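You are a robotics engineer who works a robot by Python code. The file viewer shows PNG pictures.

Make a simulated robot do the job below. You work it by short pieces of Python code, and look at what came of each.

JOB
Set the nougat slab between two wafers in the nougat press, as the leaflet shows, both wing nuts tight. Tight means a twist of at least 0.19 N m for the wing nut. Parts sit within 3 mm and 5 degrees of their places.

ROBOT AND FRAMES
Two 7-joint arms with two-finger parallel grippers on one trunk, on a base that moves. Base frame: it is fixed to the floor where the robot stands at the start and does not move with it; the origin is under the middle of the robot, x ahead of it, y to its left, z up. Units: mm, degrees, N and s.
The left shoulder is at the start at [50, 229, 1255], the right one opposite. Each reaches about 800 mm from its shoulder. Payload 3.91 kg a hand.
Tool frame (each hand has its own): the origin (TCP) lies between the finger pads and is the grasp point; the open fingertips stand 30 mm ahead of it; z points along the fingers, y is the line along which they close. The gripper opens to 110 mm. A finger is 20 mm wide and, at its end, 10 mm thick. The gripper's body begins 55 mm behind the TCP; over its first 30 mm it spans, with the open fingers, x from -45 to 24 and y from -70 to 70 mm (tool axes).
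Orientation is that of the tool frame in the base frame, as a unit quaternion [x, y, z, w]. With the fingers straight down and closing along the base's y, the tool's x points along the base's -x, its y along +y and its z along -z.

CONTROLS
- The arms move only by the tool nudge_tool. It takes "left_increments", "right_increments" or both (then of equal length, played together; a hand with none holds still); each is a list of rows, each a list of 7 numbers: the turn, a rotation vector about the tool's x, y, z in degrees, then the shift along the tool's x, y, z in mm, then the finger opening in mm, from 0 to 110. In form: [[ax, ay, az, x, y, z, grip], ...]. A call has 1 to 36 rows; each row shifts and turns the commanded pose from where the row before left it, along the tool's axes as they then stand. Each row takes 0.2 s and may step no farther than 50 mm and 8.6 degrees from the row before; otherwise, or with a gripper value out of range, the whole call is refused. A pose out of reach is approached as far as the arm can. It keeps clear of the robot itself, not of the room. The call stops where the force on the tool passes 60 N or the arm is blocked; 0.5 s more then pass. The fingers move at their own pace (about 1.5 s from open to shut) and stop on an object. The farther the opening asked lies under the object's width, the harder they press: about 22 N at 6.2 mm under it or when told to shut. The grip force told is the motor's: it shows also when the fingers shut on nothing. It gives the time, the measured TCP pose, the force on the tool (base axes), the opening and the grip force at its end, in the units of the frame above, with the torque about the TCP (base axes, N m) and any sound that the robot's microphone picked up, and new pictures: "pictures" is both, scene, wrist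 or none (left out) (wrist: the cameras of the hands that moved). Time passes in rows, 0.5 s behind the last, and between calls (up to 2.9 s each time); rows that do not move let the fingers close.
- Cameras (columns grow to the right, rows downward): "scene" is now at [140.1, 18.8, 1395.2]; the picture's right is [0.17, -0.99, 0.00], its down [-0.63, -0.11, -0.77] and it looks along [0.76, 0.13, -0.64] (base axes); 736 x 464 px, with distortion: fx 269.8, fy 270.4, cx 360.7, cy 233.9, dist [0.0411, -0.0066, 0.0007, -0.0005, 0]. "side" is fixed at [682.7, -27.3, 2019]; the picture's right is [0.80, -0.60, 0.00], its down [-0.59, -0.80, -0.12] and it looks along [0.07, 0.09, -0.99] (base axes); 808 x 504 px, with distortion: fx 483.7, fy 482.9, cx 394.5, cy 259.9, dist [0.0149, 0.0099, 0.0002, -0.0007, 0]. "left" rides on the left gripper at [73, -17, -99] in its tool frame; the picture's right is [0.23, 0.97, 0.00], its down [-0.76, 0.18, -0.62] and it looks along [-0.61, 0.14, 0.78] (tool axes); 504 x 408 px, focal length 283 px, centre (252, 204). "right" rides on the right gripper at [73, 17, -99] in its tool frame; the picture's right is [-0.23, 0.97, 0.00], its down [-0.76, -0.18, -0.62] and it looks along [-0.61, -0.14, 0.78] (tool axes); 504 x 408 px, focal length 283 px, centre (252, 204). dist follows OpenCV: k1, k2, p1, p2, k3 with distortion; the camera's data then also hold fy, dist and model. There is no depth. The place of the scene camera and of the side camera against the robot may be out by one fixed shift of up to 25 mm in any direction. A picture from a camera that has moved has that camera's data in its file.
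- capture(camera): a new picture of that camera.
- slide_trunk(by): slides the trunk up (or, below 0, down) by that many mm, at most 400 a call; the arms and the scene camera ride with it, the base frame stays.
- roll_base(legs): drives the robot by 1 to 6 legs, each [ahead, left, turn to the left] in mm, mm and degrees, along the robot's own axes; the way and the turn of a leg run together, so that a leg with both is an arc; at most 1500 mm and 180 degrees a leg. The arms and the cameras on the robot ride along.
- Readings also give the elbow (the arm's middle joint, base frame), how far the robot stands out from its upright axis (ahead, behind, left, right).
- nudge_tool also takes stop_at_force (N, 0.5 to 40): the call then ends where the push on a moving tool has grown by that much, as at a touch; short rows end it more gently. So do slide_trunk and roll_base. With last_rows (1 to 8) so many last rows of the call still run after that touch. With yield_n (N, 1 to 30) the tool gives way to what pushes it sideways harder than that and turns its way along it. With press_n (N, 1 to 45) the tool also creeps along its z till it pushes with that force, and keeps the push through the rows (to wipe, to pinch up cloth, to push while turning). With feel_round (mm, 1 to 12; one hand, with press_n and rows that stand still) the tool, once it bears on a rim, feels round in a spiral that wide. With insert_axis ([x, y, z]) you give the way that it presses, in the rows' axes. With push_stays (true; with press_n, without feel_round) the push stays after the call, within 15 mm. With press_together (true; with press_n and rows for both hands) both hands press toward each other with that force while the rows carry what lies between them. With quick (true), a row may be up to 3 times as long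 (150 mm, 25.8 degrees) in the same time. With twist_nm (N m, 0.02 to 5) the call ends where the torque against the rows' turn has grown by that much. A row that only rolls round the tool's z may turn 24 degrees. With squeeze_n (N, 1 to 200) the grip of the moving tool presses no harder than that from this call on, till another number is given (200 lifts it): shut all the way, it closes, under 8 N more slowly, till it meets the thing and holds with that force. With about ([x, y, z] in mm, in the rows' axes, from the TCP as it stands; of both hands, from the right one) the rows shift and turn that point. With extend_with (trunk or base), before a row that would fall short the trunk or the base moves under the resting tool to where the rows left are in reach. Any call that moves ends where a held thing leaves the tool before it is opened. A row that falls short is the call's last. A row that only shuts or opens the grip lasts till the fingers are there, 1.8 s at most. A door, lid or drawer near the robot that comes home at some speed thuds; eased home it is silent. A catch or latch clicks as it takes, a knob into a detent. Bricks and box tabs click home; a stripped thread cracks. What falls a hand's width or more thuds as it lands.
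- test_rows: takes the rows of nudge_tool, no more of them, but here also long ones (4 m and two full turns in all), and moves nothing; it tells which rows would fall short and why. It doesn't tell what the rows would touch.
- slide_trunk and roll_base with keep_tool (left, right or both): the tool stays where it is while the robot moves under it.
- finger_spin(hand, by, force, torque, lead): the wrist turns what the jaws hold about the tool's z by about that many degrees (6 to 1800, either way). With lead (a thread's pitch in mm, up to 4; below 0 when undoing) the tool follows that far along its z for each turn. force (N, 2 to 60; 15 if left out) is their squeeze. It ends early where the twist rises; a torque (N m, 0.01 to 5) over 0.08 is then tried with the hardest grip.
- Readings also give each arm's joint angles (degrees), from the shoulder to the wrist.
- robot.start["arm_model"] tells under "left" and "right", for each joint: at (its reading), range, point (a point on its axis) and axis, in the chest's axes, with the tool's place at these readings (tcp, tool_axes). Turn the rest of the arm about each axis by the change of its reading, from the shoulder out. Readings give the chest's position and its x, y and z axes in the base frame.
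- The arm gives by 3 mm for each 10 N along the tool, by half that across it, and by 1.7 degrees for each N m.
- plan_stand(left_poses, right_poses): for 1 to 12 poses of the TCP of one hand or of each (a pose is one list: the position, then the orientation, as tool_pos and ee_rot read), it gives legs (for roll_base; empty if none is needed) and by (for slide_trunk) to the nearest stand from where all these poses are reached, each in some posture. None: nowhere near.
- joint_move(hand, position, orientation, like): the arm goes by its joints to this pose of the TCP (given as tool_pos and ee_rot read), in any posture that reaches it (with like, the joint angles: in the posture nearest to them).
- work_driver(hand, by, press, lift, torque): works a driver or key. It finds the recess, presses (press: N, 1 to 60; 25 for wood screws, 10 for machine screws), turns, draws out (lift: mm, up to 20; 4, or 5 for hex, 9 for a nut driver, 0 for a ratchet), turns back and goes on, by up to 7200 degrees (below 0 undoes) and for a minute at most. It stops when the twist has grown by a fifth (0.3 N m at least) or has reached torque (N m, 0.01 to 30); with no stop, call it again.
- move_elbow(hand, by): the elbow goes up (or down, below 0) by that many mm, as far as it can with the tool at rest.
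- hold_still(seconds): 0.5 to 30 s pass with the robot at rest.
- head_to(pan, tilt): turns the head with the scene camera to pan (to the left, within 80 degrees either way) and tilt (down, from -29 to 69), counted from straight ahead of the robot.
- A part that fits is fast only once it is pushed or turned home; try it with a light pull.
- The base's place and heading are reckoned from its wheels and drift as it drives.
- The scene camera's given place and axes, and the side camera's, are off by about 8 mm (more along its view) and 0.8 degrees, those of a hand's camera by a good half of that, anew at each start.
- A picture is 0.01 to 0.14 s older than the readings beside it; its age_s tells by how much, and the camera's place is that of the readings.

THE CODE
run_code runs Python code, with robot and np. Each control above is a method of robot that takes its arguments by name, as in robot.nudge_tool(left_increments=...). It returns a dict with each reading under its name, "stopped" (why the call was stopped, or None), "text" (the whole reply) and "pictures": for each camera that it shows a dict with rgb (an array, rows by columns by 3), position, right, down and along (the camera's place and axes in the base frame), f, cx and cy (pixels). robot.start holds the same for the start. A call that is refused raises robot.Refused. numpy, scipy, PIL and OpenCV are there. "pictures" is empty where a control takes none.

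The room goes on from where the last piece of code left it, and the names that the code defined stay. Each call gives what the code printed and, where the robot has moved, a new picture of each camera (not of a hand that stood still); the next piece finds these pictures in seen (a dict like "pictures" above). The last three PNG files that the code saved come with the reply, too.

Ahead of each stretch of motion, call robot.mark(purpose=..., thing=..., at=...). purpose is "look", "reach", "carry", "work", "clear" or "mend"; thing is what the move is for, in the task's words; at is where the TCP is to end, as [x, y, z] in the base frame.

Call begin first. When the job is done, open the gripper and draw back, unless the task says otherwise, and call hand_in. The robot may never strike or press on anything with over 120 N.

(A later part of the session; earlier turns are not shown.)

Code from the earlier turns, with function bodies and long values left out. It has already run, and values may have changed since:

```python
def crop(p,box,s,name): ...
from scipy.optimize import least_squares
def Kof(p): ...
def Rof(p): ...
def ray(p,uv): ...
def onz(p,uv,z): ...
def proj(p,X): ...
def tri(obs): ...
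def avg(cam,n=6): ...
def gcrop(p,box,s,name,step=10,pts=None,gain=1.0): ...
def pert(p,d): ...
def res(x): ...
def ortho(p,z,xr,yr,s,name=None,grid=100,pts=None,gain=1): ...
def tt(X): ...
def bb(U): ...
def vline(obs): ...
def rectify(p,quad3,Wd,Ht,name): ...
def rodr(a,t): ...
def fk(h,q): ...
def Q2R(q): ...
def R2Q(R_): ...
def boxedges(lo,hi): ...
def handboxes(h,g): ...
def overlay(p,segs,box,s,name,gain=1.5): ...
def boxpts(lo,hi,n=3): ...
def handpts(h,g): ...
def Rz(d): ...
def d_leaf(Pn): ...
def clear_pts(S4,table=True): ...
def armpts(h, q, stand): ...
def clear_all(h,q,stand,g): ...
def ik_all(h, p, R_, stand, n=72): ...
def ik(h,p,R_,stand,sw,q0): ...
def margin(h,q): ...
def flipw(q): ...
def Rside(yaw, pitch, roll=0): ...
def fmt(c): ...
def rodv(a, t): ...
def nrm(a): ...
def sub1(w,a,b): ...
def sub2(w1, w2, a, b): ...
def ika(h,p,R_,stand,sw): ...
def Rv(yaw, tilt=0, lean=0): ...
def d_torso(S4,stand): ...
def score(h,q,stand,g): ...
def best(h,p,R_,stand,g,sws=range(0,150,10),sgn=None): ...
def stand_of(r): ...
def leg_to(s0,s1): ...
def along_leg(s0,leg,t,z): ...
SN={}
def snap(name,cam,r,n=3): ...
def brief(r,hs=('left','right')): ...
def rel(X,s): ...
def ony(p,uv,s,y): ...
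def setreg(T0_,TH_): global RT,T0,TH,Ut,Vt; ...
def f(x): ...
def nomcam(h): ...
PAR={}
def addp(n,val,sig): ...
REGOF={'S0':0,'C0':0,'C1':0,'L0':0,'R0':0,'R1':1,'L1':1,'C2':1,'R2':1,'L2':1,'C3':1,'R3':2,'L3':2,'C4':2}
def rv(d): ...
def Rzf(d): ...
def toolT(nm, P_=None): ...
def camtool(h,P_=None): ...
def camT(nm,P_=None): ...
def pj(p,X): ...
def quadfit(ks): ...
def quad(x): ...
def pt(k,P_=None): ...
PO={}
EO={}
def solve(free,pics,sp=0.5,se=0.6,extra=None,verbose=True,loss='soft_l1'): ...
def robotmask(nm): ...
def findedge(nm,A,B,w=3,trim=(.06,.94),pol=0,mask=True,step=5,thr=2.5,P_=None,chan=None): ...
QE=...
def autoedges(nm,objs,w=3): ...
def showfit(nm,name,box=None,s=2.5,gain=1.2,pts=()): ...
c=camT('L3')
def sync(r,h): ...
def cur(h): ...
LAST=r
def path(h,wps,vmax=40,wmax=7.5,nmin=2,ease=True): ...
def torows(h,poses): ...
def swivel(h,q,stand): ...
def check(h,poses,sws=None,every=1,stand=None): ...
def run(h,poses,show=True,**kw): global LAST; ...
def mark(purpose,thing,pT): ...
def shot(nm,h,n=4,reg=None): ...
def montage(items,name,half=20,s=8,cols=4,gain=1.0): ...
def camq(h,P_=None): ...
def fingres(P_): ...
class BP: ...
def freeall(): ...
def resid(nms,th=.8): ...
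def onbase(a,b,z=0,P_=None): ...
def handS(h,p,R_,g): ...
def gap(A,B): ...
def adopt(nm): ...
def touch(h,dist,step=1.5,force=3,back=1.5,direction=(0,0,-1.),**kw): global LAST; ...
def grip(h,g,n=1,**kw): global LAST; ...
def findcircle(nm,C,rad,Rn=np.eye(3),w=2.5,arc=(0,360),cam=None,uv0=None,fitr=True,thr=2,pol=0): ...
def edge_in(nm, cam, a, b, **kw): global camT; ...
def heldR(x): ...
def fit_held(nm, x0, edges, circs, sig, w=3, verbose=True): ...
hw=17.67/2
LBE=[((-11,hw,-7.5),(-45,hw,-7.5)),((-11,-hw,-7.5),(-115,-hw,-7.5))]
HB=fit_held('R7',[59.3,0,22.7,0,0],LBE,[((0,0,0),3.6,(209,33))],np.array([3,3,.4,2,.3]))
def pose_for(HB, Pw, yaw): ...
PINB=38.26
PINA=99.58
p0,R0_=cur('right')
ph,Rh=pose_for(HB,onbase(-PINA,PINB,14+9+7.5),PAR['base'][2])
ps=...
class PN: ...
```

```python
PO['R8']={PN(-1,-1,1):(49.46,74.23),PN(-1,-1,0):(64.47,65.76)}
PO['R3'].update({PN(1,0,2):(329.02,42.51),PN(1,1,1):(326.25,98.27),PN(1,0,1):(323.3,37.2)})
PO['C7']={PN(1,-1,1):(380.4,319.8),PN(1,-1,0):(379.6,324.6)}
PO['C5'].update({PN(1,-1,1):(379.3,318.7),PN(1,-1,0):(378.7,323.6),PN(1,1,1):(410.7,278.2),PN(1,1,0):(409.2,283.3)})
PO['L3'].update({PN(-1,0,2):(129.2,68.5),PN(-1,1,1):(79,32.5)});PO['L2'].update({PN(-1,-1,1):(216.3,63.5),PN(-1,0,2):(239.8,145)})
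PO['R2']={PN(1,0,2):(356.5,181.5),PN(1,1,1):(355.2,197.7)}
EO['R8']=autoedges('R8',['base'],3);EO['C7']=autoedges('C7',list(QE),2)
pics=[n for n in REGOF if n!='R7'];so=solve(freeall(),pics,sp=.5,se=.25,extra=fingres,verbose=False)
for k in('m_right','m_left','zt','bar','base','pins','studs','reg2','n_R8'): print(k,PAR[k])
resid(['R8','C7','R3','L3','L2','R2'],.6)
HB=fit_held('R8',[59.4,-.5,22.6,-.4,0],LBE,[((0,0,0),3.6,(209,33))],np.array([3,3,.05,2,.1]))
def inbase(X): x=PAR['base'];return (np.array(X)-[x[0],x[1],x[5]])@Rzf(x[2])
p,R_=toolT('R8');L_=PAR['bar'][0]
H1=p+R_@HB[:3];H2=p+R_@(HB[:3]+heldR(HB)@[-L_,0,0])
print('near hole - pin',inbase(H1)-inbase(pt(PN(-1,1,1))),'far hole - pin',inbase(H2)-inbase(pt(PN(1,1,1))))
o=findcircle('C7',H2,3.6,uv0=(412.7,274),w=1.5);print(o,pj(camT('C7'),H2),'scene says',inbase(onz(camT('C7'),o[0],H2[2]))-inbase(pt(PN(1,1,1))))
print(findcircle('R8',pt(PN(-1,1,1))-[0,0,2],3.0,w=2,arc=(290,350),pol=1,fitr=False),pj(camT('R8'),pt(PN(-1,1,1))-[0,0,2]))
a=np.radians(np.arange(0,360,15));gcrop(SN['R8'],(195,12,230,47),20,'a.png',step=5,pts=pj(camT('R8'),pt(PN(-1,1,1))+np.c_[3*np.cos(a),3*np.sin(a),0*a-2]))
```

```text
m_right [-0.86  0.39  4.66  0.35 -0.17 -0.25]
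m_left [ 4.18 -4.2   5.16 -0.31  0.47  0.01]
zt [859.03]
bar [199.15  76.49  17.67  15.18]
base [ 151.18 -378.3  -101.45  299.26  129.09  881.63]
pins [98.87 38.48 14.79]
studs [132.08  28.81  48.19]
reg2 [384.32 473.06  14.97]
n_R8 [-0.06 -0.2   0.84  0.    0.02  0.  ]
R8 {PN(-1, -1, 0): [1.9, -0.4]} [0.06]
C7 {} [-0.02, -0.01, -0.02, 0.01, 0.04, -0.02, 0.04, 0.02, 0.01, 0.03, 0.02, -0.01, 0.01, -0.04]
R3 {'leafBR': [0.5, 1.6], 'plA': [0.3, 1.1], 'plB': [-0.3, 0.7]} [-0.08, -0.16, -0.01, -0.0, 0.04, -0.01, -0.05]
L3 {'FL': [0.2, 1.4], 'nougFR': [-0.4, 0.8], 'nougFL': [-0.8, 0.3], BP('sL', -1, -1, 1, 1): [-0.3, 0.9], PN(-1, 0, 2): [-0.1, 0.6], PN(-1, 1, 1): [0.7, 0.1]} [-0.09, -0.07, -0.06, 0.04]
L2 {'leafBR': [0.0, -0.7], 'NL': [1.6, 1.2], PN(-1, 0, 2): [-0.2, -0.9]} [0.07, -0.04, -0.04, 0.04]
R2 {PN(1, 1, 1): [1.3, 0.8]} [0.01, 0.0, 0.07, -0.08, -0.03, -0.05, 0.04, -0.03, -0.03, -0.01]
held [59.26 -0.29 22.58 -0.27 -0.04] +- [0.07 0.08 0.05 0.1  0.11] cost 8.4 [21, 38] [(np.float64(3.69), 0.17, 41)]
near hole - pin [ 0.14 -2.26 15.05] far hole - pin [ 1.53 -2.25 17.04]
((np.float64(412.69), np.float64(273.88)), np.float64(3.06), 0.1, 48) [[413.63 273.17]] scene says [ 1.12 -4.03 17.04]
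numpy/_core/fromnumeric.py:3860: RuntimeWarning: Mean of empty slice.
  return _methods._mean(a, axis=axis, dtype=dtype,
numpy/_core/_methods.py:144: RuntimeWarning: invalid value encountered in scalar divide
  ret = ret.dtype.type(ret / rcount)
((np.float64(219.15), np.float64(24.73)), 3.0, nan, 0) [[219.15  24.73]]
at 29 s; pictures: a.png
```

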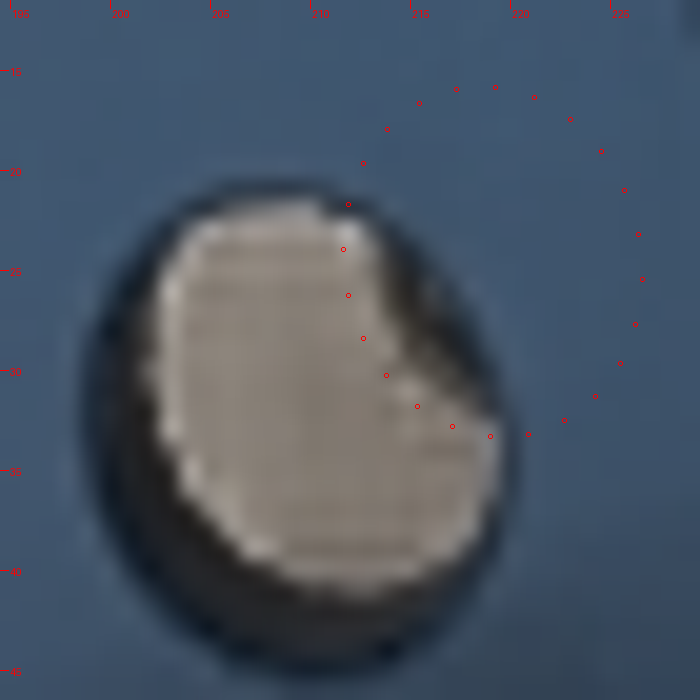

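```python
def extra(P_): return np.r_[fingres(P_),(P_['pins'][0]*2-P_['bar'][0])/.05,(P_['pins'][1]*2-P_['bar'][1])/.05,(P_['plH1'][2]-P_['plate'][5])/.1,(P_['plH2'][2]-P_['plate'][5])/.1]
del PO['R8'][PN(-1,-1,0)],PO['L2']['NL'],PO['R2'][PN(1,1,1)]
PO['R8'][PN(-1,1,.86)]=(220.4,24.1)
so=solve(freeall(),pics,sp=.5,se=.25,extra=extra,verbose=False)
for k in('m_right','zt','bar','base','pins','studs','reg2','n_R8'): print(k,PAR[k])
resid(['R8','C7','R3'],.4)
setreg(PAR['reg2'][:2],PAR['reg2'][2])
def barerr(nm,HB,pA,pB,L_):
    p,R_=toolT(nm);H1=p+R_@HB[:3];H2=p+R_@(HB[:3]+heldR(HB)@[-L_,0,0])
    e1=inbase(H1)-inbase(pt(pA));e2=inbase(H2)-inbase(pt(pB));print('near hole - pin',e1,'far hole - pin',e2);return H1,H2
H1,H2=barerr('R8',HB,PN(-1,1,1),PN(1,1,1),PAR['bar'][0])
print('scene says',inbase(onz(camT('C7'),(412.7,273.9),H2[2]))-inbase(pt(PN(1,1,1))))
adopt('R8')
ph,Rh=pose_for(HB,pt(PN(-1,1,1))+[0,0,7.5+2.5],PAR['base'][2]+0.1);print(ph-cur('right')[0])
r=run('right',path('right',[(ph,Rh)],nmin=2));shot('R9','right');shot('C8','scene')
montage([('R9',(211,31)),('C8',(412,277))],'a.png',half=20,s=14,cols=2)
```

```text
m_right [-0.95  0.32  4.94  0.35 -0.19 -0.25]
zt [859.34]
bar [198.24  76.58  17.59  15.06]
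base [ 151.27 -378.3  -101.46  299.33  129.11  881.65]
pins [99.12 38.29 15.01]
studs [132.11  28.77  48.19]
reg2 [384.56 473.06  14.97]
n_R8 [-0.48 -0.04  0.21  0.    0.01  0.  ]
R8 {PN(-1, -1, 1): [0.5, -0.4]} [0.03]
C7 {PN(1, -1, 1): [-0.3, -0.4]} [-0.02, 0.0, -0.02, 0.02, 0.04, -0.03, 0.04, 0.01, 0.01, 0.03, 0.02, -0.01, 0.01, -0.04]
R3 {'w1b': [-0.6, -0.1], 'leafBR': [0.5, 1.7], 'plA': [0.2, 1.3], 'plB': [-0.3, 0.7]} [-0.07, -0.14, -0.03, -0.01, 0.03, -0.01, -0.04]
near hole - pin [ 0.19 -2.85 14.17] far hole - pin [ 0.19 -2.8  16.15]
scene says [ 0.82 -3.4  16.15]
adopt shift [-2.9   0.29 -2.1 ] [-0.42 -0.15  0.14]
[ 2.96 -0.64 -4.76]
t 29.4 stopped None stand [-174.  -581.2   27.2 1109.6]
right tcpT [ 197.9 -347.8  927.9] q [89.1, 8.0, -87.3, 86.7, -91.0, 92.6, 27.6] elbowT [ 260. -638. 1106.] open 17.4 gf 21.9 F [-0.3, 0.3, -0.2] M [0.03, -0.03, 0.01]
["right joints allow a turn about the tool's z of: [140.0, -200.0]", 'stops so far: 1']
   err [ 1.1 -0.9 -1.3] [-0.1   0.1   0.06] swivel 88.0
at 29 s; pictures: scene, right, side, a.png
```

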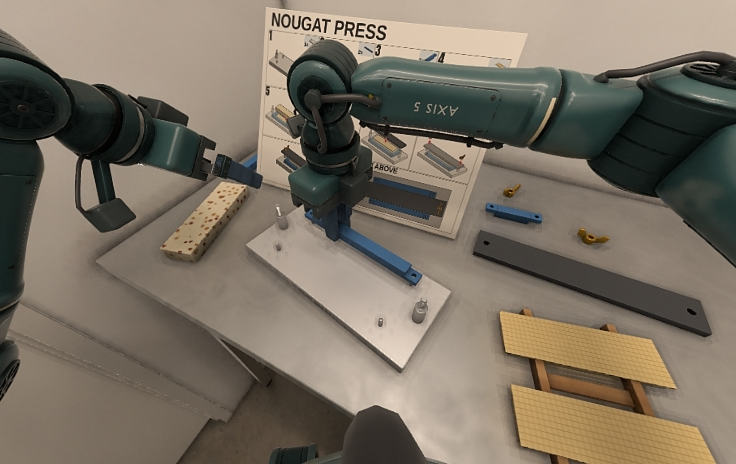

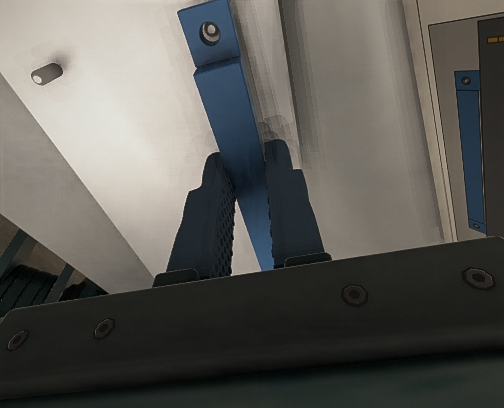

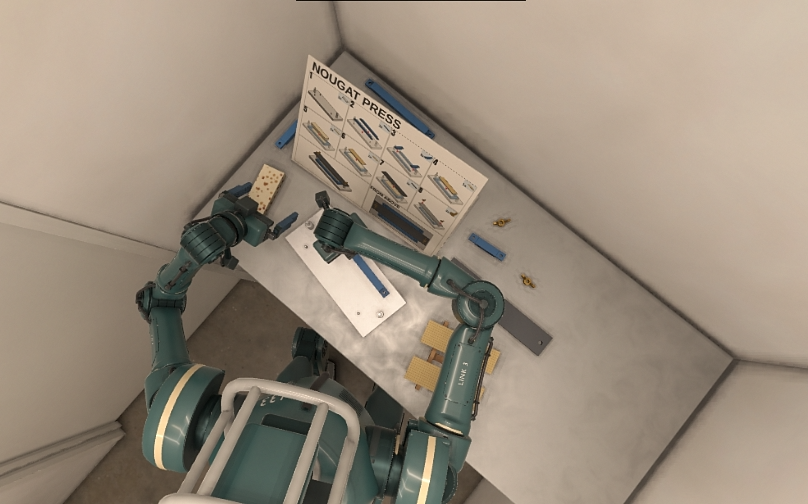

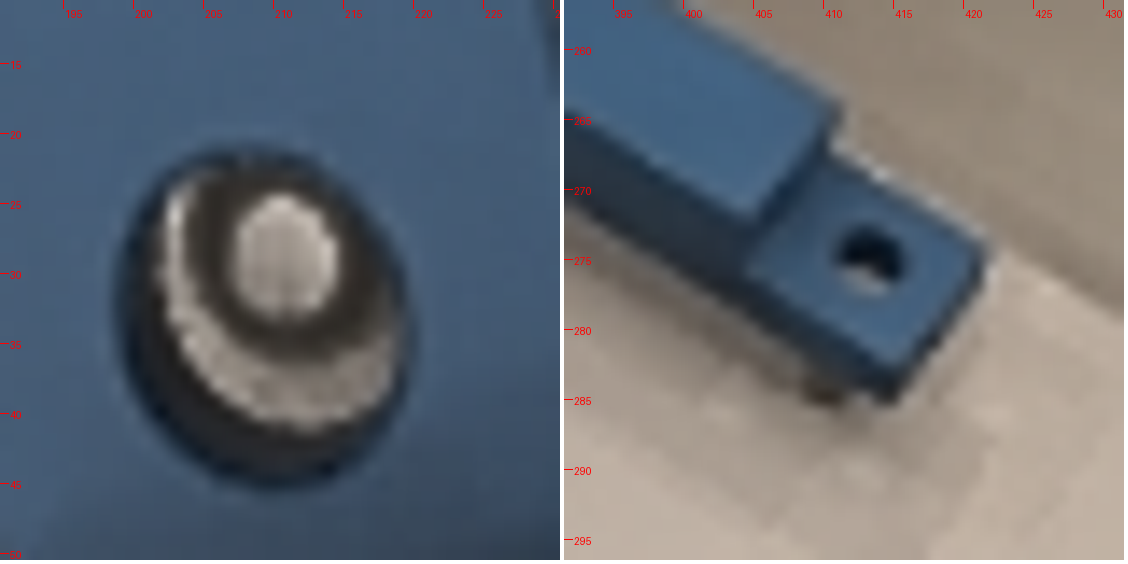

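```python
o1=findcircle('R9',pt(PN(-1,1,1)),1.5,uv0=(211,28.8),w=1.5,pol=-1);o2=findcircle('R9',pt(PN(-1,-1,1)),1.5,uv0=(37.5,78.5),w=2,pol=-1);print(o1,o2)
PO['R9']={PN(-1,1,1):o1[0],PN(-1,-1,1):o2[0]};EO['R9']=autoedges('R9',['base'],3)
PO['C8']=dict(PO['C7']);EO['C8']=autoedges('C8',list(QE),2)
so=solve(['n_R9','n_C8','pins','base','n_R8'],pics+['R9','C8'],sp=.3,se=.25,extra=extra,verbose=False);print(PAR['n_R9'],PAR['pins'],PAR['base']);resid(['R9','R8'],.2)
H1,H2=barerr('R9',HB,PN(-1,1,1),PN(1,1,1),PAR['bar'][0])
o=findcircle('C8',H2,3.6,uv0=(413.4,275),w=1.5);print(o,'scene says',inbase(onz(camT('C8'),o[0],H2[2]))-inbase(pt(PN(1,1,1))))
```

```text
((np.float64(210.9), np.float64(28.91)), np.float64(1.4), 0.09, 48) ((np.float64(36.98), np.float64(78.86)), np.float64(1.47), 0.09, 48)
[-1.33  0.33 -0.08 -0.02  0.05 -0.05] [99.11 38.29 15.21] [ 151.25 -378.31 -101.44  299.32  129.1   881.65]
R9 {PN(-1, 1, 1): [1.8, -0.2], PN(-1, -1, 1): [0.5, -0.1]} [0.09, -0.08]
R8 {PN(-1, -1, 1): [0.2, -0.2]} [0.03]
near hole - pin [ 0.37 -0.45  8.09] far hole - pin [ 0.38 -0.29  8.5 ]
((np.float64(413.53), np.float64(274.7)), np.float64(2.82), 0.11, 48) scene says [0.69 1.15 8.5 ]
at 29 s; pictures: none, as the robot has not moved
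```

```python
p,R_=cur('right');d=R_@np.array([.4,-.2,0])+[0,0,-18]
r=touch('right',18,2.0,7,0,direction=d/18);shot('R10','right');shot('C9','scene')
montage([('R10',(211,31)),('C9',(412,280))],'a.png',half=20,s=14,cols=2)
```

```text
t 31.5 stopped None stand [-174.3 -581.2   27.2 1109.7]
right tcpT [ 198.6 -347.8  913.5] q [87.7, 8.1, -88.3, 86.7, -92.3, 91.1, 27.4] elbowT [ 261. -641. 1099.] open 17.4 gf 22.2 F [-1.4, 0.5, 4.6] M [0.02, 0.09, -0.03]
["right joints allow a turn about the tool's z of: [140.0, -200.0]", 'stops so far: 1']
   moved [  1.8  -0.9 -15.7]
at 32 s; pictures: scene, right, side, a.png
```

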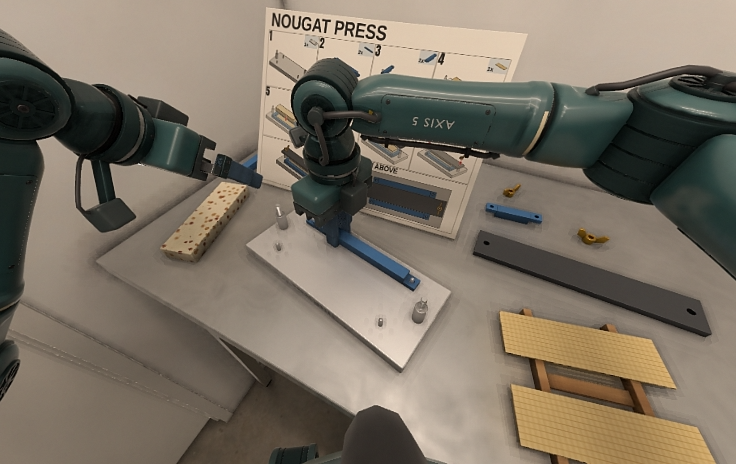

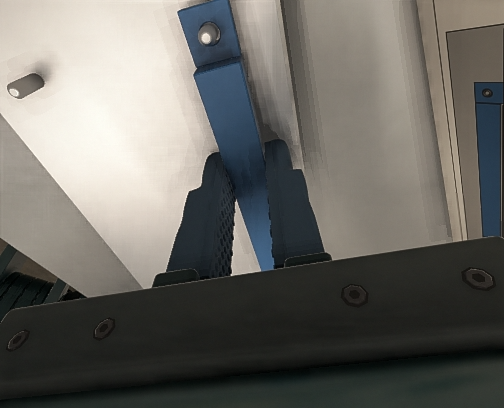

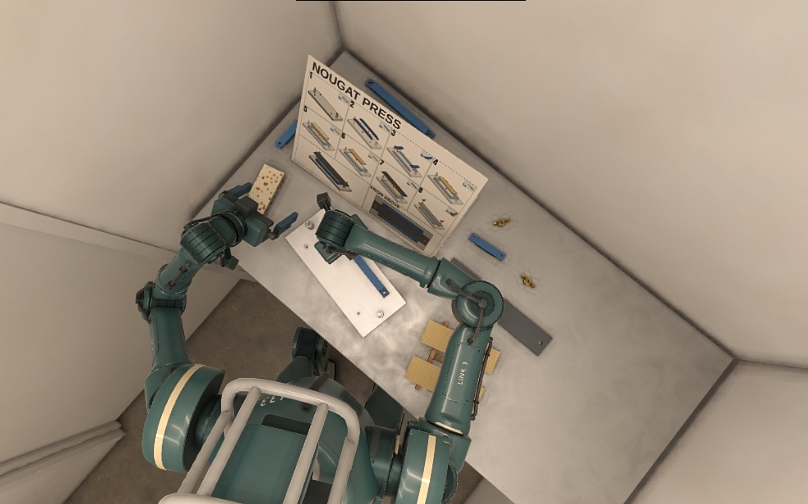

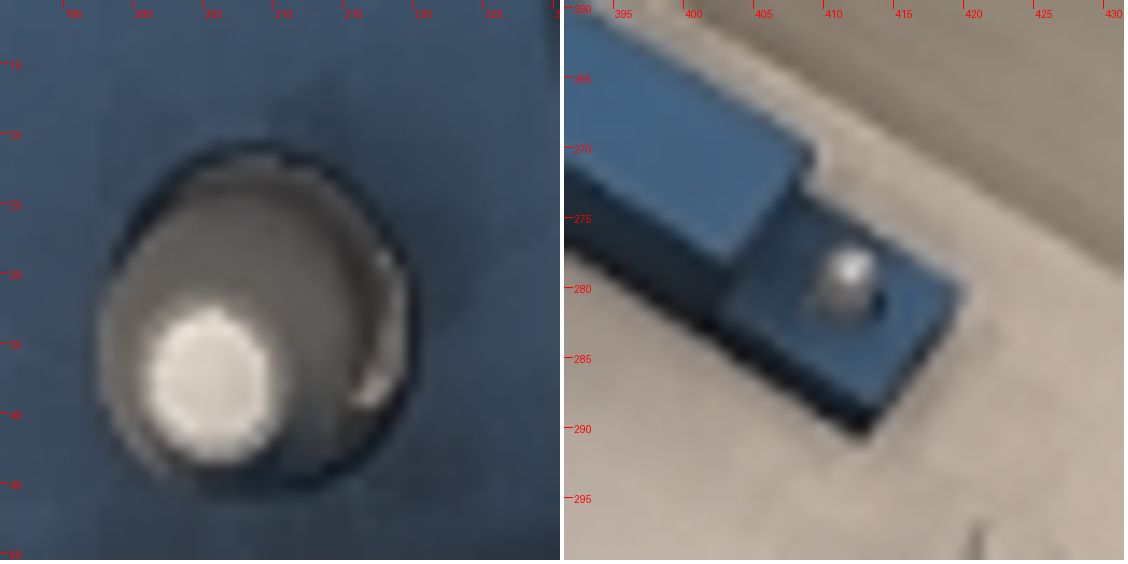

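```python
ZT=859.3;LEAF=np.array([PAR[k] for k in('leafBL','leafBR','leafTR','leafTL')]);print(LEAF)
cS=camT('S0');cc={'S':cS,'C':camT('C0')}
b2=np.array([onz(cS,uv,ZT+7.5) for uv in[(369.7,82.3),(429.3,133.7)]]);print('bar2',b2,np.linalg.norm(b2[0]-b2[1]))
print('corners',[onz(cS,uv,ZT).round(1) for uv in[(189.5,222),(344.5,50.5),(735,360)]],vline([('S',(333,2)),('S',(334.3,10)),('S',(336.3,20)),('S',(338.3,30)),('C',(186,2)),('C',(192,20)),('C',(195,30)),('C',(224,120)),('C',(233,150))])[0])
print('edge R5',[onz(camT('R5'),uv,ZT).round(1) for uv in[(373,252),(440,126),(500,22)]],'R4',[onz(camT('R4'),uv,ZT).round(1) for uv in[(342,170),(398,2)]],'foot',onz(camT('R1'),(279.8,257.5),ZT+3))
snap('S5','side',LAST,4);gcrop(SN['S5'],(330,40,460,160),6,'a.png',pts=pj(cS,b2))
s=stand_of(LAST)
def side_pose(yaw,pitch,g,tipv,tipu=547.,low=2.):
    R_=Rside(yaw,pitch);sy=np.sign(R_[0,1]);tip=np.array([tipu,tipv,ZT+low+10*np.cos(np.radians(pitch))])
    return tip-R_@np.array([0,sy*g/2,30]),R_
for dz in(0,-70):
  for yaw,g in((6,70),(9,64),(12,60)):
    for pitch in(24,28):
        p,R_=side_pose(yaw,pitch,g,b2[1,1]+2);o=[]
        for sw in(60,88):
            qs=[q for q in ika('right',p,R_,(*s[:3],s[3]+dz),sw) if q[5]>0 and margin('right',q).min()>0]
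            if qs: c=clear_all('right',qs[0],(*s[:3],s[3]+dz),g);o.append(int(c['arm']['leaf']))
        print(dz,yaw,g,pitch,'D',int(ik_all('right',p,R_,(*s[:3],s[3]+dz))[1]),'arm-leaf',o,fmt(c)['body'])
```

```text
[[ 272.33  -99.55  863.44]
 [ 302.29 -519.    864.52]
 [ 453.12 -507.76 1124.41]
 [ 421.96  -88.87 1125.47]]
bar2 [[ 543.55 -119.81  866.8 ]
 [ 536.39 -316.72  866.8 ]] 197.04660644479932
corners [array([ -2.2, -12.6, 859.3]), array([569.3, -14.6, 859.3]), array([  569.6, -1197.3,   859.3])] [573.79  -2.78]
edge R5 [array([ 572. , -766.1,  859.3]), array([ 570.3, -673. ,  859.3]), array([ 571.4, -629.1,  859.3])] R4 [array([ 572.2, -785. ,  859.3]), array([ 569.6, -661.7,  859.3])] foot [ 489.84 -505.51  862.3 ]
0 6 70 24 D 593 arm-leaf [30, 29] {'back': 12, 'table': -3}
0 6 70 28 D 593 arm-leaf [23, 22] {'leaf': 59, 'back': 12, 'table': 3}
0 9 64 24 D 588 arm-leaf [28, 27] {'leaf': 59, 'back': 13, 'table': -3}
0 9 64 28 D 588 arm-leaf [21, 19] {'leaf': 54, 'back': 12, 'table': 3}
0 12 60 24 D 582 arm-leaf [25, 24] {'leaf': 52, 'back': 15, 'table': -3}
0 12 60 28 D 583 arm-leaf [18, 17] {'leaf': 47, 'back': 14, 'table': 3}
-70 6 70 24 D 579 arm-leaf [41, 39] {'back': 12, 'table': -3}
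-70 6 70 28 D 581 arm-leaf [33, 31] {'back': 11, 'table': 2}
-70 9 64 24 D 574 arm-leaf [38, 36] {'back': 12, 'table': -3}
-70 9 64 28 D 576 arm-leaf [30, 28] {'leaf': 54, 'back': 12, 'table': 2}
-70 12 60 24 D 568 arm-leaf [34, 32] {'leaf': 53, 'back': 14, 'table': -3}
-70 12 60 28 D 571 arm-leaf [26, 24] {'leaf': 48, 'back': 13, 'table': 2}
at 32 s; pictures: a.png
```

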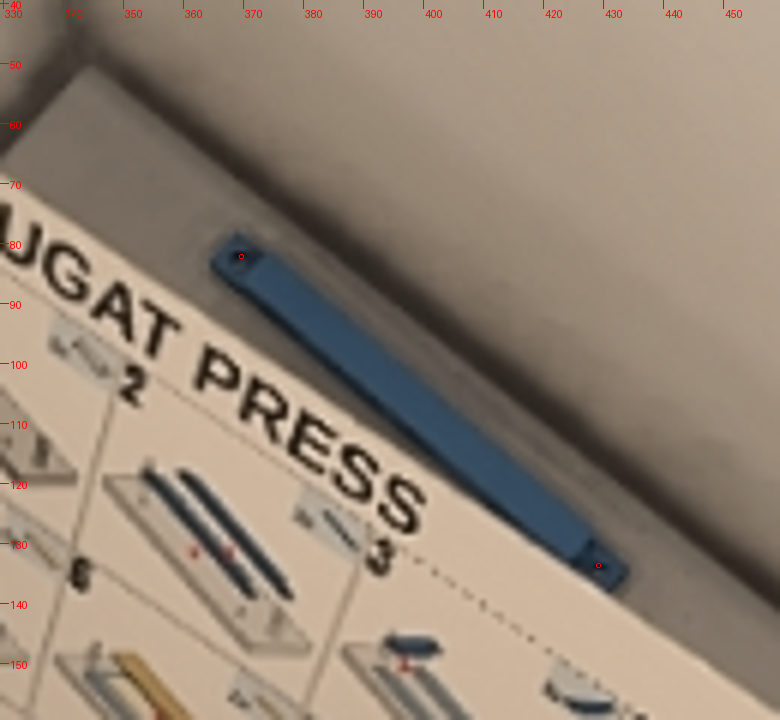

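```python
def ikx(h,p,R_,s,sw,q_):
    pp=np.array(p,float);RR=R_
    for it in range(3):
        c=ika(h,pp,RR,s,sw)
        if not c: return None
        q=min(c,key=lambda x:np.abs((x-q_+180)%360-180).sum());a,b,*_=armpts(h,q,s);pp=pp+(p-a);RR=R_@b.T@RR
    return q
def check(h,poses,sws=None,every=1,stand=None,q0=None):
    s=stand or stand_of(LAST);q=np.array(LAST[h+'_joint angles']) if q0 is None else q0
    for sw in(sws or [swivel(h,np.array(LAST[h+'_joint angles']),stand_of(LAST))]):
        q_=q.copy();worst={};mm=(999,0);Dm=0
        for i,(p,R_,g) in enumerate(poses):
            qq=ikx(h,p,R_,s,sw,q_)
            if qq is None: print('  short at',p.round());continue
            q_=qq;mg=margin(h,q_);mm=min(mm,(int(mg.min()),int(mg.argmin())+1));Dm=max(Dm,ik_all(h,p,R_,s)[1])
            for k,v in clear_all(h,q_,s,g).items():
                for a,b in v.items():
                    if b<45: worst[k+'.'+a]=min(worst.get(k+'.'+a,(99,0)),(int(b),i))
        print(' sw',sw,'rows',len(poses),'margin',mm,'D',int(Dm),'qend',q_.round(),worst)
    return q_
WALLB=572.;WALLL=-6.;WALLR=-1195.
pg,Rg=side_pose(9,27,62,b2[1,1]+8,tipu=548);print(pg)
p0,R0_=cur('right')
wp=[(p0+[0,0,12],R0_,34),(p0+[3,-20,62],R0_,62),((270,-560,985),Rside(14,72)),((420,-650,965),Rside(14,42)),((492,-570,935),Rside(10,29)),((pg[0]-8,-440,pg[2]+32),Rg)]
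ps=path('right',wp,vmax=40);ps[0]=(ps[0][0],ps[0][1],34)
check('right',ps,sws=[70,88,100]);print(robot.test_rows(right_increments=torows('right',ps))['text'])
ps2=[(ps[-1][0]+(pg-ps[-1][0])*t,Rg,62) for t in np.linspace(0,1,6)]
check('right',ps2,sws=[60,75,88,100])
```

```text
[ 513.2  -330.27  883.83]
 sw 70 rows 19 margin (6, 6) D 538 qend [ 64.  39. -62.  64. -66.  43. -55.] {'fing.table': (34, 18), 'body.back': (16, 17), 'fing.back': (21, 17), 'body.table': (41, 18)}
 sw 88 rows 19 margin (19, 4) D 538 qend [ 74.  41. -83.  64. -46.  35. -63.] {'fing.table': (34, 18), 'body.back': (16, 17), 'fing.back': (21, 17), 'body.table': (41, 18)}
 sw 100 rows 19 margin (15, 3) D 538 qend [ 82.  41. -97.  64. -30.  31. -71.] {'fing.table': (34, 18), 'body.back': (16, 17), 'fing.back': (21, 17), 'body.table': (41, 18)}
every row is in reach
 sw 60 rows 6 margin (33, 4) D 592 qend [ 67.  15. -59.  36. -69.  43. -65.] {'fing.back': (13, 5), 'fing.table': (2, 5), 'body.back': (8, 5), 'body.table': (9, 5), 'arm.leaf': (17, 5)}
 sw 75 rows 6 margin (33, 4) D 592 qend [ 71.  17. -73.  36. -54.  39. -68.] {'fing.back': (13, 5), 'fing.table': (2, 5), 'body.back': (8, 5), 'body.table': (9, 5), 'arm.leaf': (18, 5)}
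 sw 88 rows 6 margin (33, 4) D 592 qend [ 75.  17. -84.  36. -40.  37. -72.] {'fing.back': (13, 5), 'fing.table': (2, 5), 'body.back': (8, 5), 'body.table': (9, 5), 'arm.leaf': (18, 5)}
 sw 100 rows 6 margin (33, 4) D 592 qend [ 78.  17. -96.  36. -26.  35. -76.] {'fing.back': (13, 5), 'fing.table': (2, 5), 'body.back': (8, 5), 'body.table': (9, 5), 'arm.leaf': (17, 5)}
at 32 s; pictures: scene, side
```

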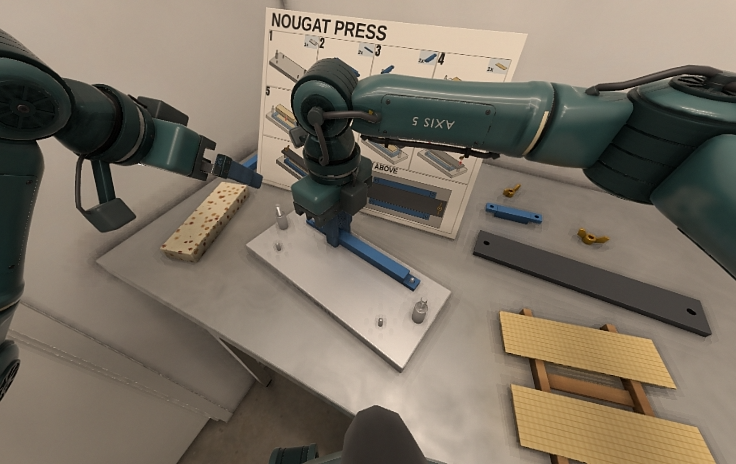

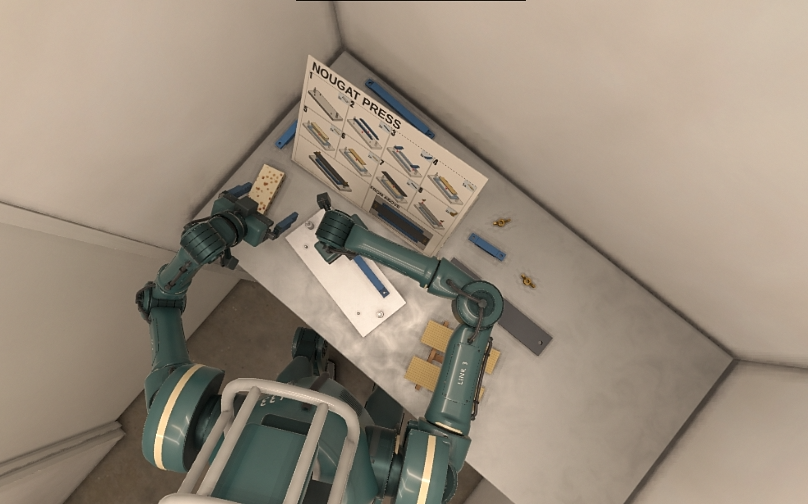

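```python
mark('clear','long frame bar',p0+[0,0,60])
r=grip('right',30)
mark('reach','second long frame bar',pg)
wp=[(p0+[0,0,18],R0_,40),(p0+[3,-20,62],R0_,62),((270,-560,985),Rside(14,72)),((420,-640,965),Rside(14,42)),((492,-530,932),Rside(10,27))]
ps=path('right',wp,vmax=40);check('right',ps)
r=run('right',ps);shot('R11','right');shot('C10','scene')
gcrop(SN['R11'],(0,0,504,300),2.8,'a.png',step=20,pts=pj(camT('R11'),b2),gain=1.3)
```

```text
t 32.5 stopped None stand [-174.1 -581.2   27.2 1109.6]
right tcpT [ 198.6 -347.8  913.5] q [87.7, 8.1, -88.4, 86.7, -92.3, 91.2, 27.5] elbowT [ 261. -641. 1099.] open 30.4 gf 0.1 F [0.1, 0.1, 0.3] M [-0.01, -0.04, 0.01]
["right joints allow a turn about the tool's z of: [140.0, -200.0]", 'stops so far: 1']
 sw 88.0 rows 17 margin (18, 6) D 500 qend [ 71.  57. -78.  78. -47.  37. -62.] {'fing.table': (34, 0), 'fing.back': (34, 16), 'body.back': (30, 16)}
t 36.4 stopped None stand [-174.4 -582.4   27.2 1105.7]
right tcpT [ 495.  -532.1  932.8] q [66.3, 55.8, -69.8, 76.6, -52.5, 40.9, -59.4] elbowT [ 241. -901. 1038.] open 62.5 gf 0.0 F [1.2, 0.2, -0.6] M [-0.02, -0.02, -0.02]
["right joints allow a turn about the tool's z of: [280.0, -120.0]", 'stops so far: 1']
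   err [ 3.  -2.1  0.8] [-0.01  0.11  0.13] swivel 82.0
at 36 s; pictures: scene, right, side, a.png
```

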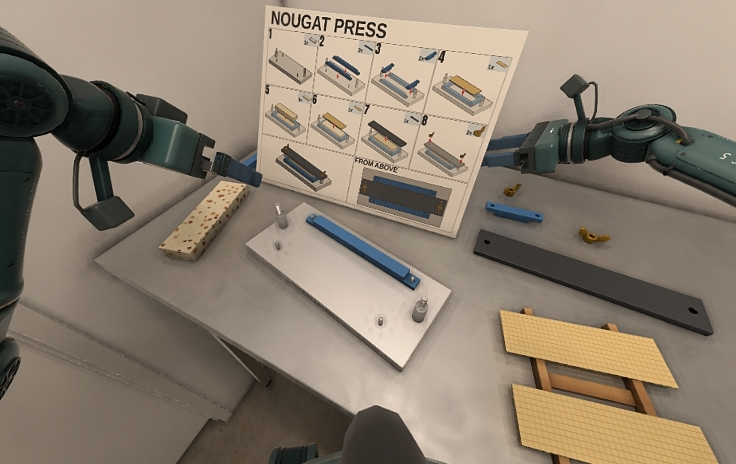

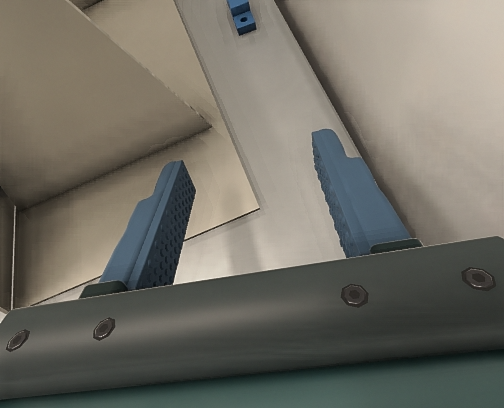

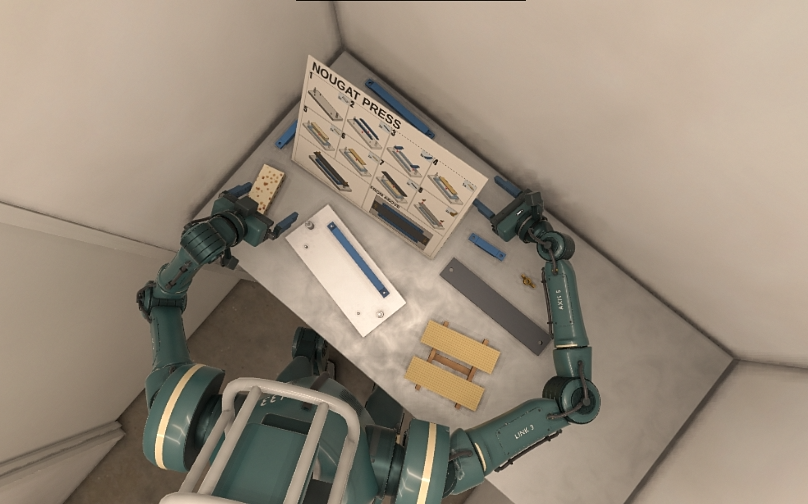

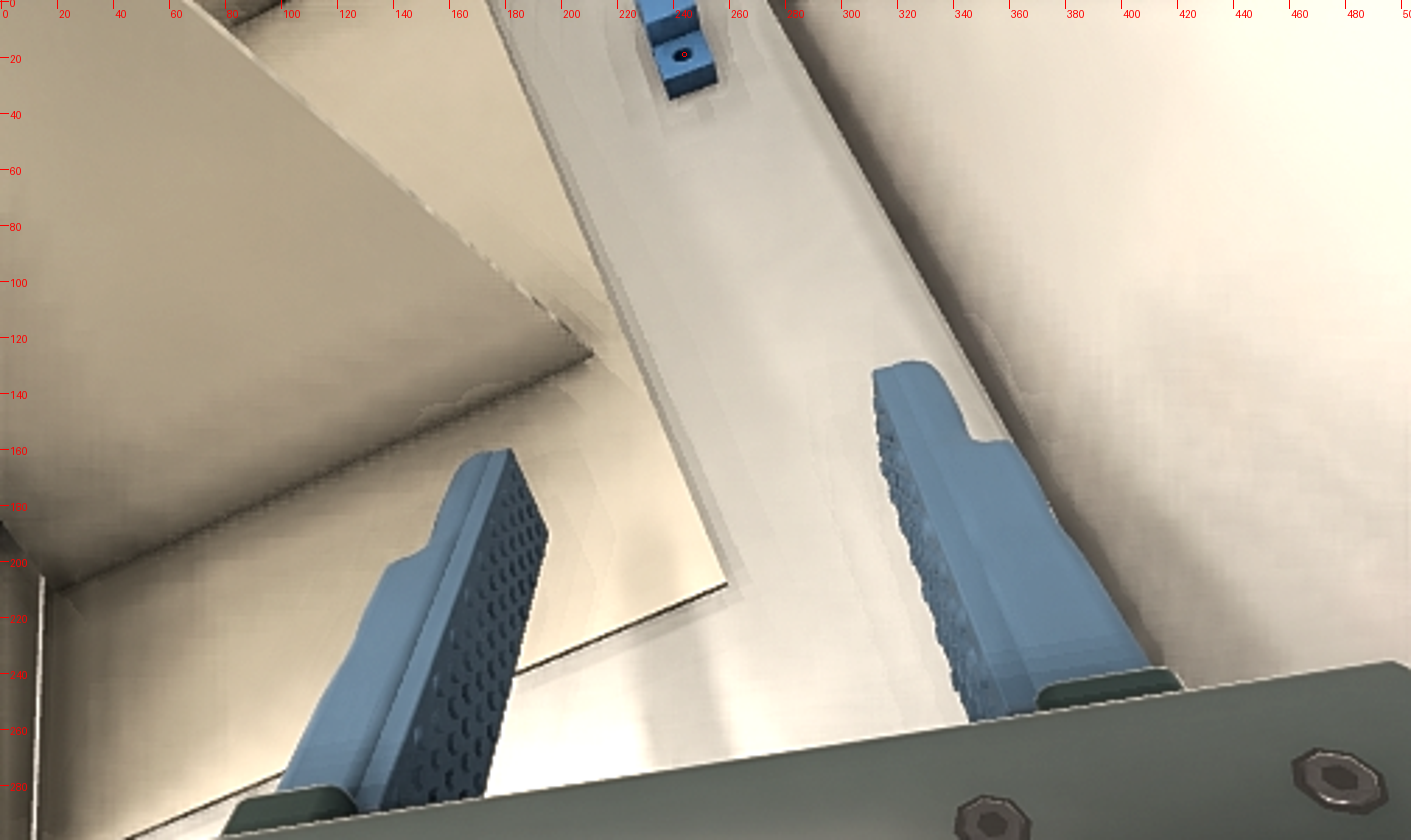

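```python
addp('b2',[540,-218,-92.1],20)
o=findcircle('R11',pt(BP('b2',1,0,0,.5)),3.6,uv0=(243.2,18.9),w=1.5);print(o)
PO['R11']={BP('b2',1,0,0,.5):o[0],BP('b2',1,1,-1,0):(238.7,35),BP('b2',1,1,1,0):(256,28.3)}
PO['S0'].update({BP('b2',-1,0,0,.5):(369.7,82.3),BP('b2',1,0,0,.5):(429.3,133.7)})
so=solve(['b2'],['S0','R11']);resid(['R11'],.2)
c=camT('R11')
gA=onz(c,(211.3,125.7),ZT+2);gB=onz(c,(17,211),ZT+2);print('rib foot',gA,gB,'foot corner',onz(c,(259,207.5),ZT+2),onz(c,(174,0),ZT+2),'2nd rib',onz(c,(100,1),ZT+2),onz(c,(82,10),ZT+2))
n=nrm(np.cross(gA-gB,[0,0,1.]))
def onplane(c,uv,P0,n):
    o,v=ray(c,uv);return o+v*((P0-o)@n)/(v@n)
hy=[onplane(c,uv,gA,n) for uv in[(65.5,0),(120,46),(170,89)]];print(hy)
print('table edge',[onz(c,uv,ZT).round(1) for uv in[(274,1),(300,48),(330,103)]])
gcrop(SN['R11'],(0,150,120,320),6,'a.png',gain=1.5)
```

```text
((np.float64(243.39), np.float64(19.16)), np.float64(3.21), 0.08, 48)
cost 11.3 n 251
b2 [ 539.71 -217.58  -92.19] +- [0.87 0.46 0.48]
R11 {BP('b2', 1, 0, 0, 0.5): [0.1, -0.3], BP('b2', 1, 1, 1, 0): [0.1, 0.4]} []
rib foot [ 477.26 -420.86  861.3 ] [ 297.56 -432.87  861.3 ] foot corner [ 493.45 -504.8   861.3 ] [ 475.97 -231.62  861.3 ] 2nd rib [ 387.76 -172.26  861.3 ] [ 363.22 -175.22  861.3 ]
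[array([ 443.95, -423.09,  974.88]), array([ 452.7 , -422.5 ,  946.62]), array([ 463.97, -421.75,  908.71])]
table edge [array([ 572. , -296.7,  859.3]), array([ 571.7, -371.8,  859.3]), array([ 571.2, -440.1,  859.3])]
at 36 s; pictures: a.png
```

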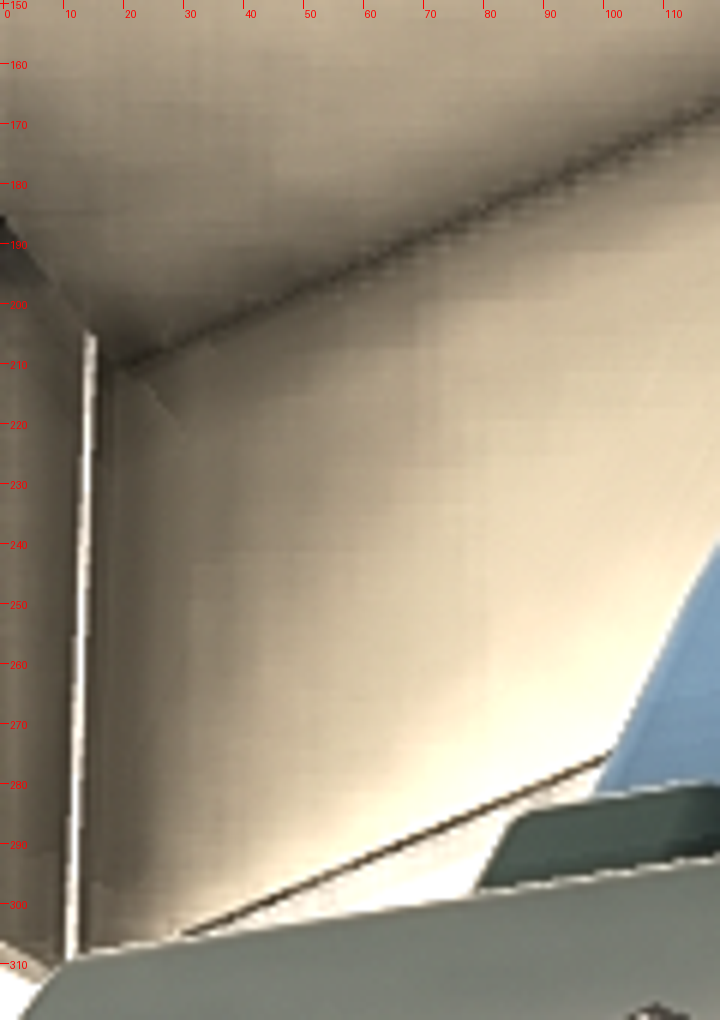

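```python
snap('S6','side',LAST,4);REGOF['S6']=0
def hb2(h,g):
    s=-1 if h=='left' else 1
    return [((-10,g/2,0),(10,g/2+11,30)),((-10,-g/2-11,0),(10,-g/2,30)),((-24,-56,-103),(24,56,-55)),((-45,-17,-103),(-24,17,-70))]
def camcube(h):
    c,Rc=nomcam(h);return [(c+Rc.T@a,c+Rc.T@b) for a,b in boxedges((-13,-13,-26),(13,13,0))]
def ring(z,r_,n=16): 
    a=np.linspace(0,2*np.pi,n+1);P_=np.c_[r_*np.cos(a),r_*np.sin(a),z+0*a];return list(zip(P_[:-1],P_[1:]))
def handsegs(h,p,R_,g):
    S=[e for lo,hi in hb2(h,g) for e in boxedges(lo,hi)]+camcube(h)+ring(-118,32)+ring(-135,34);return [(p+R_@a,p+R_@b) for a,b in S]
EO['C10']=autoedges('C10',list(QE),2);solve(['n_C10'],['C10'],verbose=False)
p,R_=toolT('R11')
overlay(camT('C10'),handsegs('right',p,R_,62.5),(475,65,665,195),7,'a.png')
overlay(camT('S6'),handsegs('right',p,R_,62.5),(465,165,605,345),7,'b.png')
p,R_=toolT('R8')
overlay(camT('C7'),handsegs('right',p,R_,17.5),(265,20,395,250),5,'c.png')
```

```text
at 36 s; pictures: a.png, b.png, c.png
```

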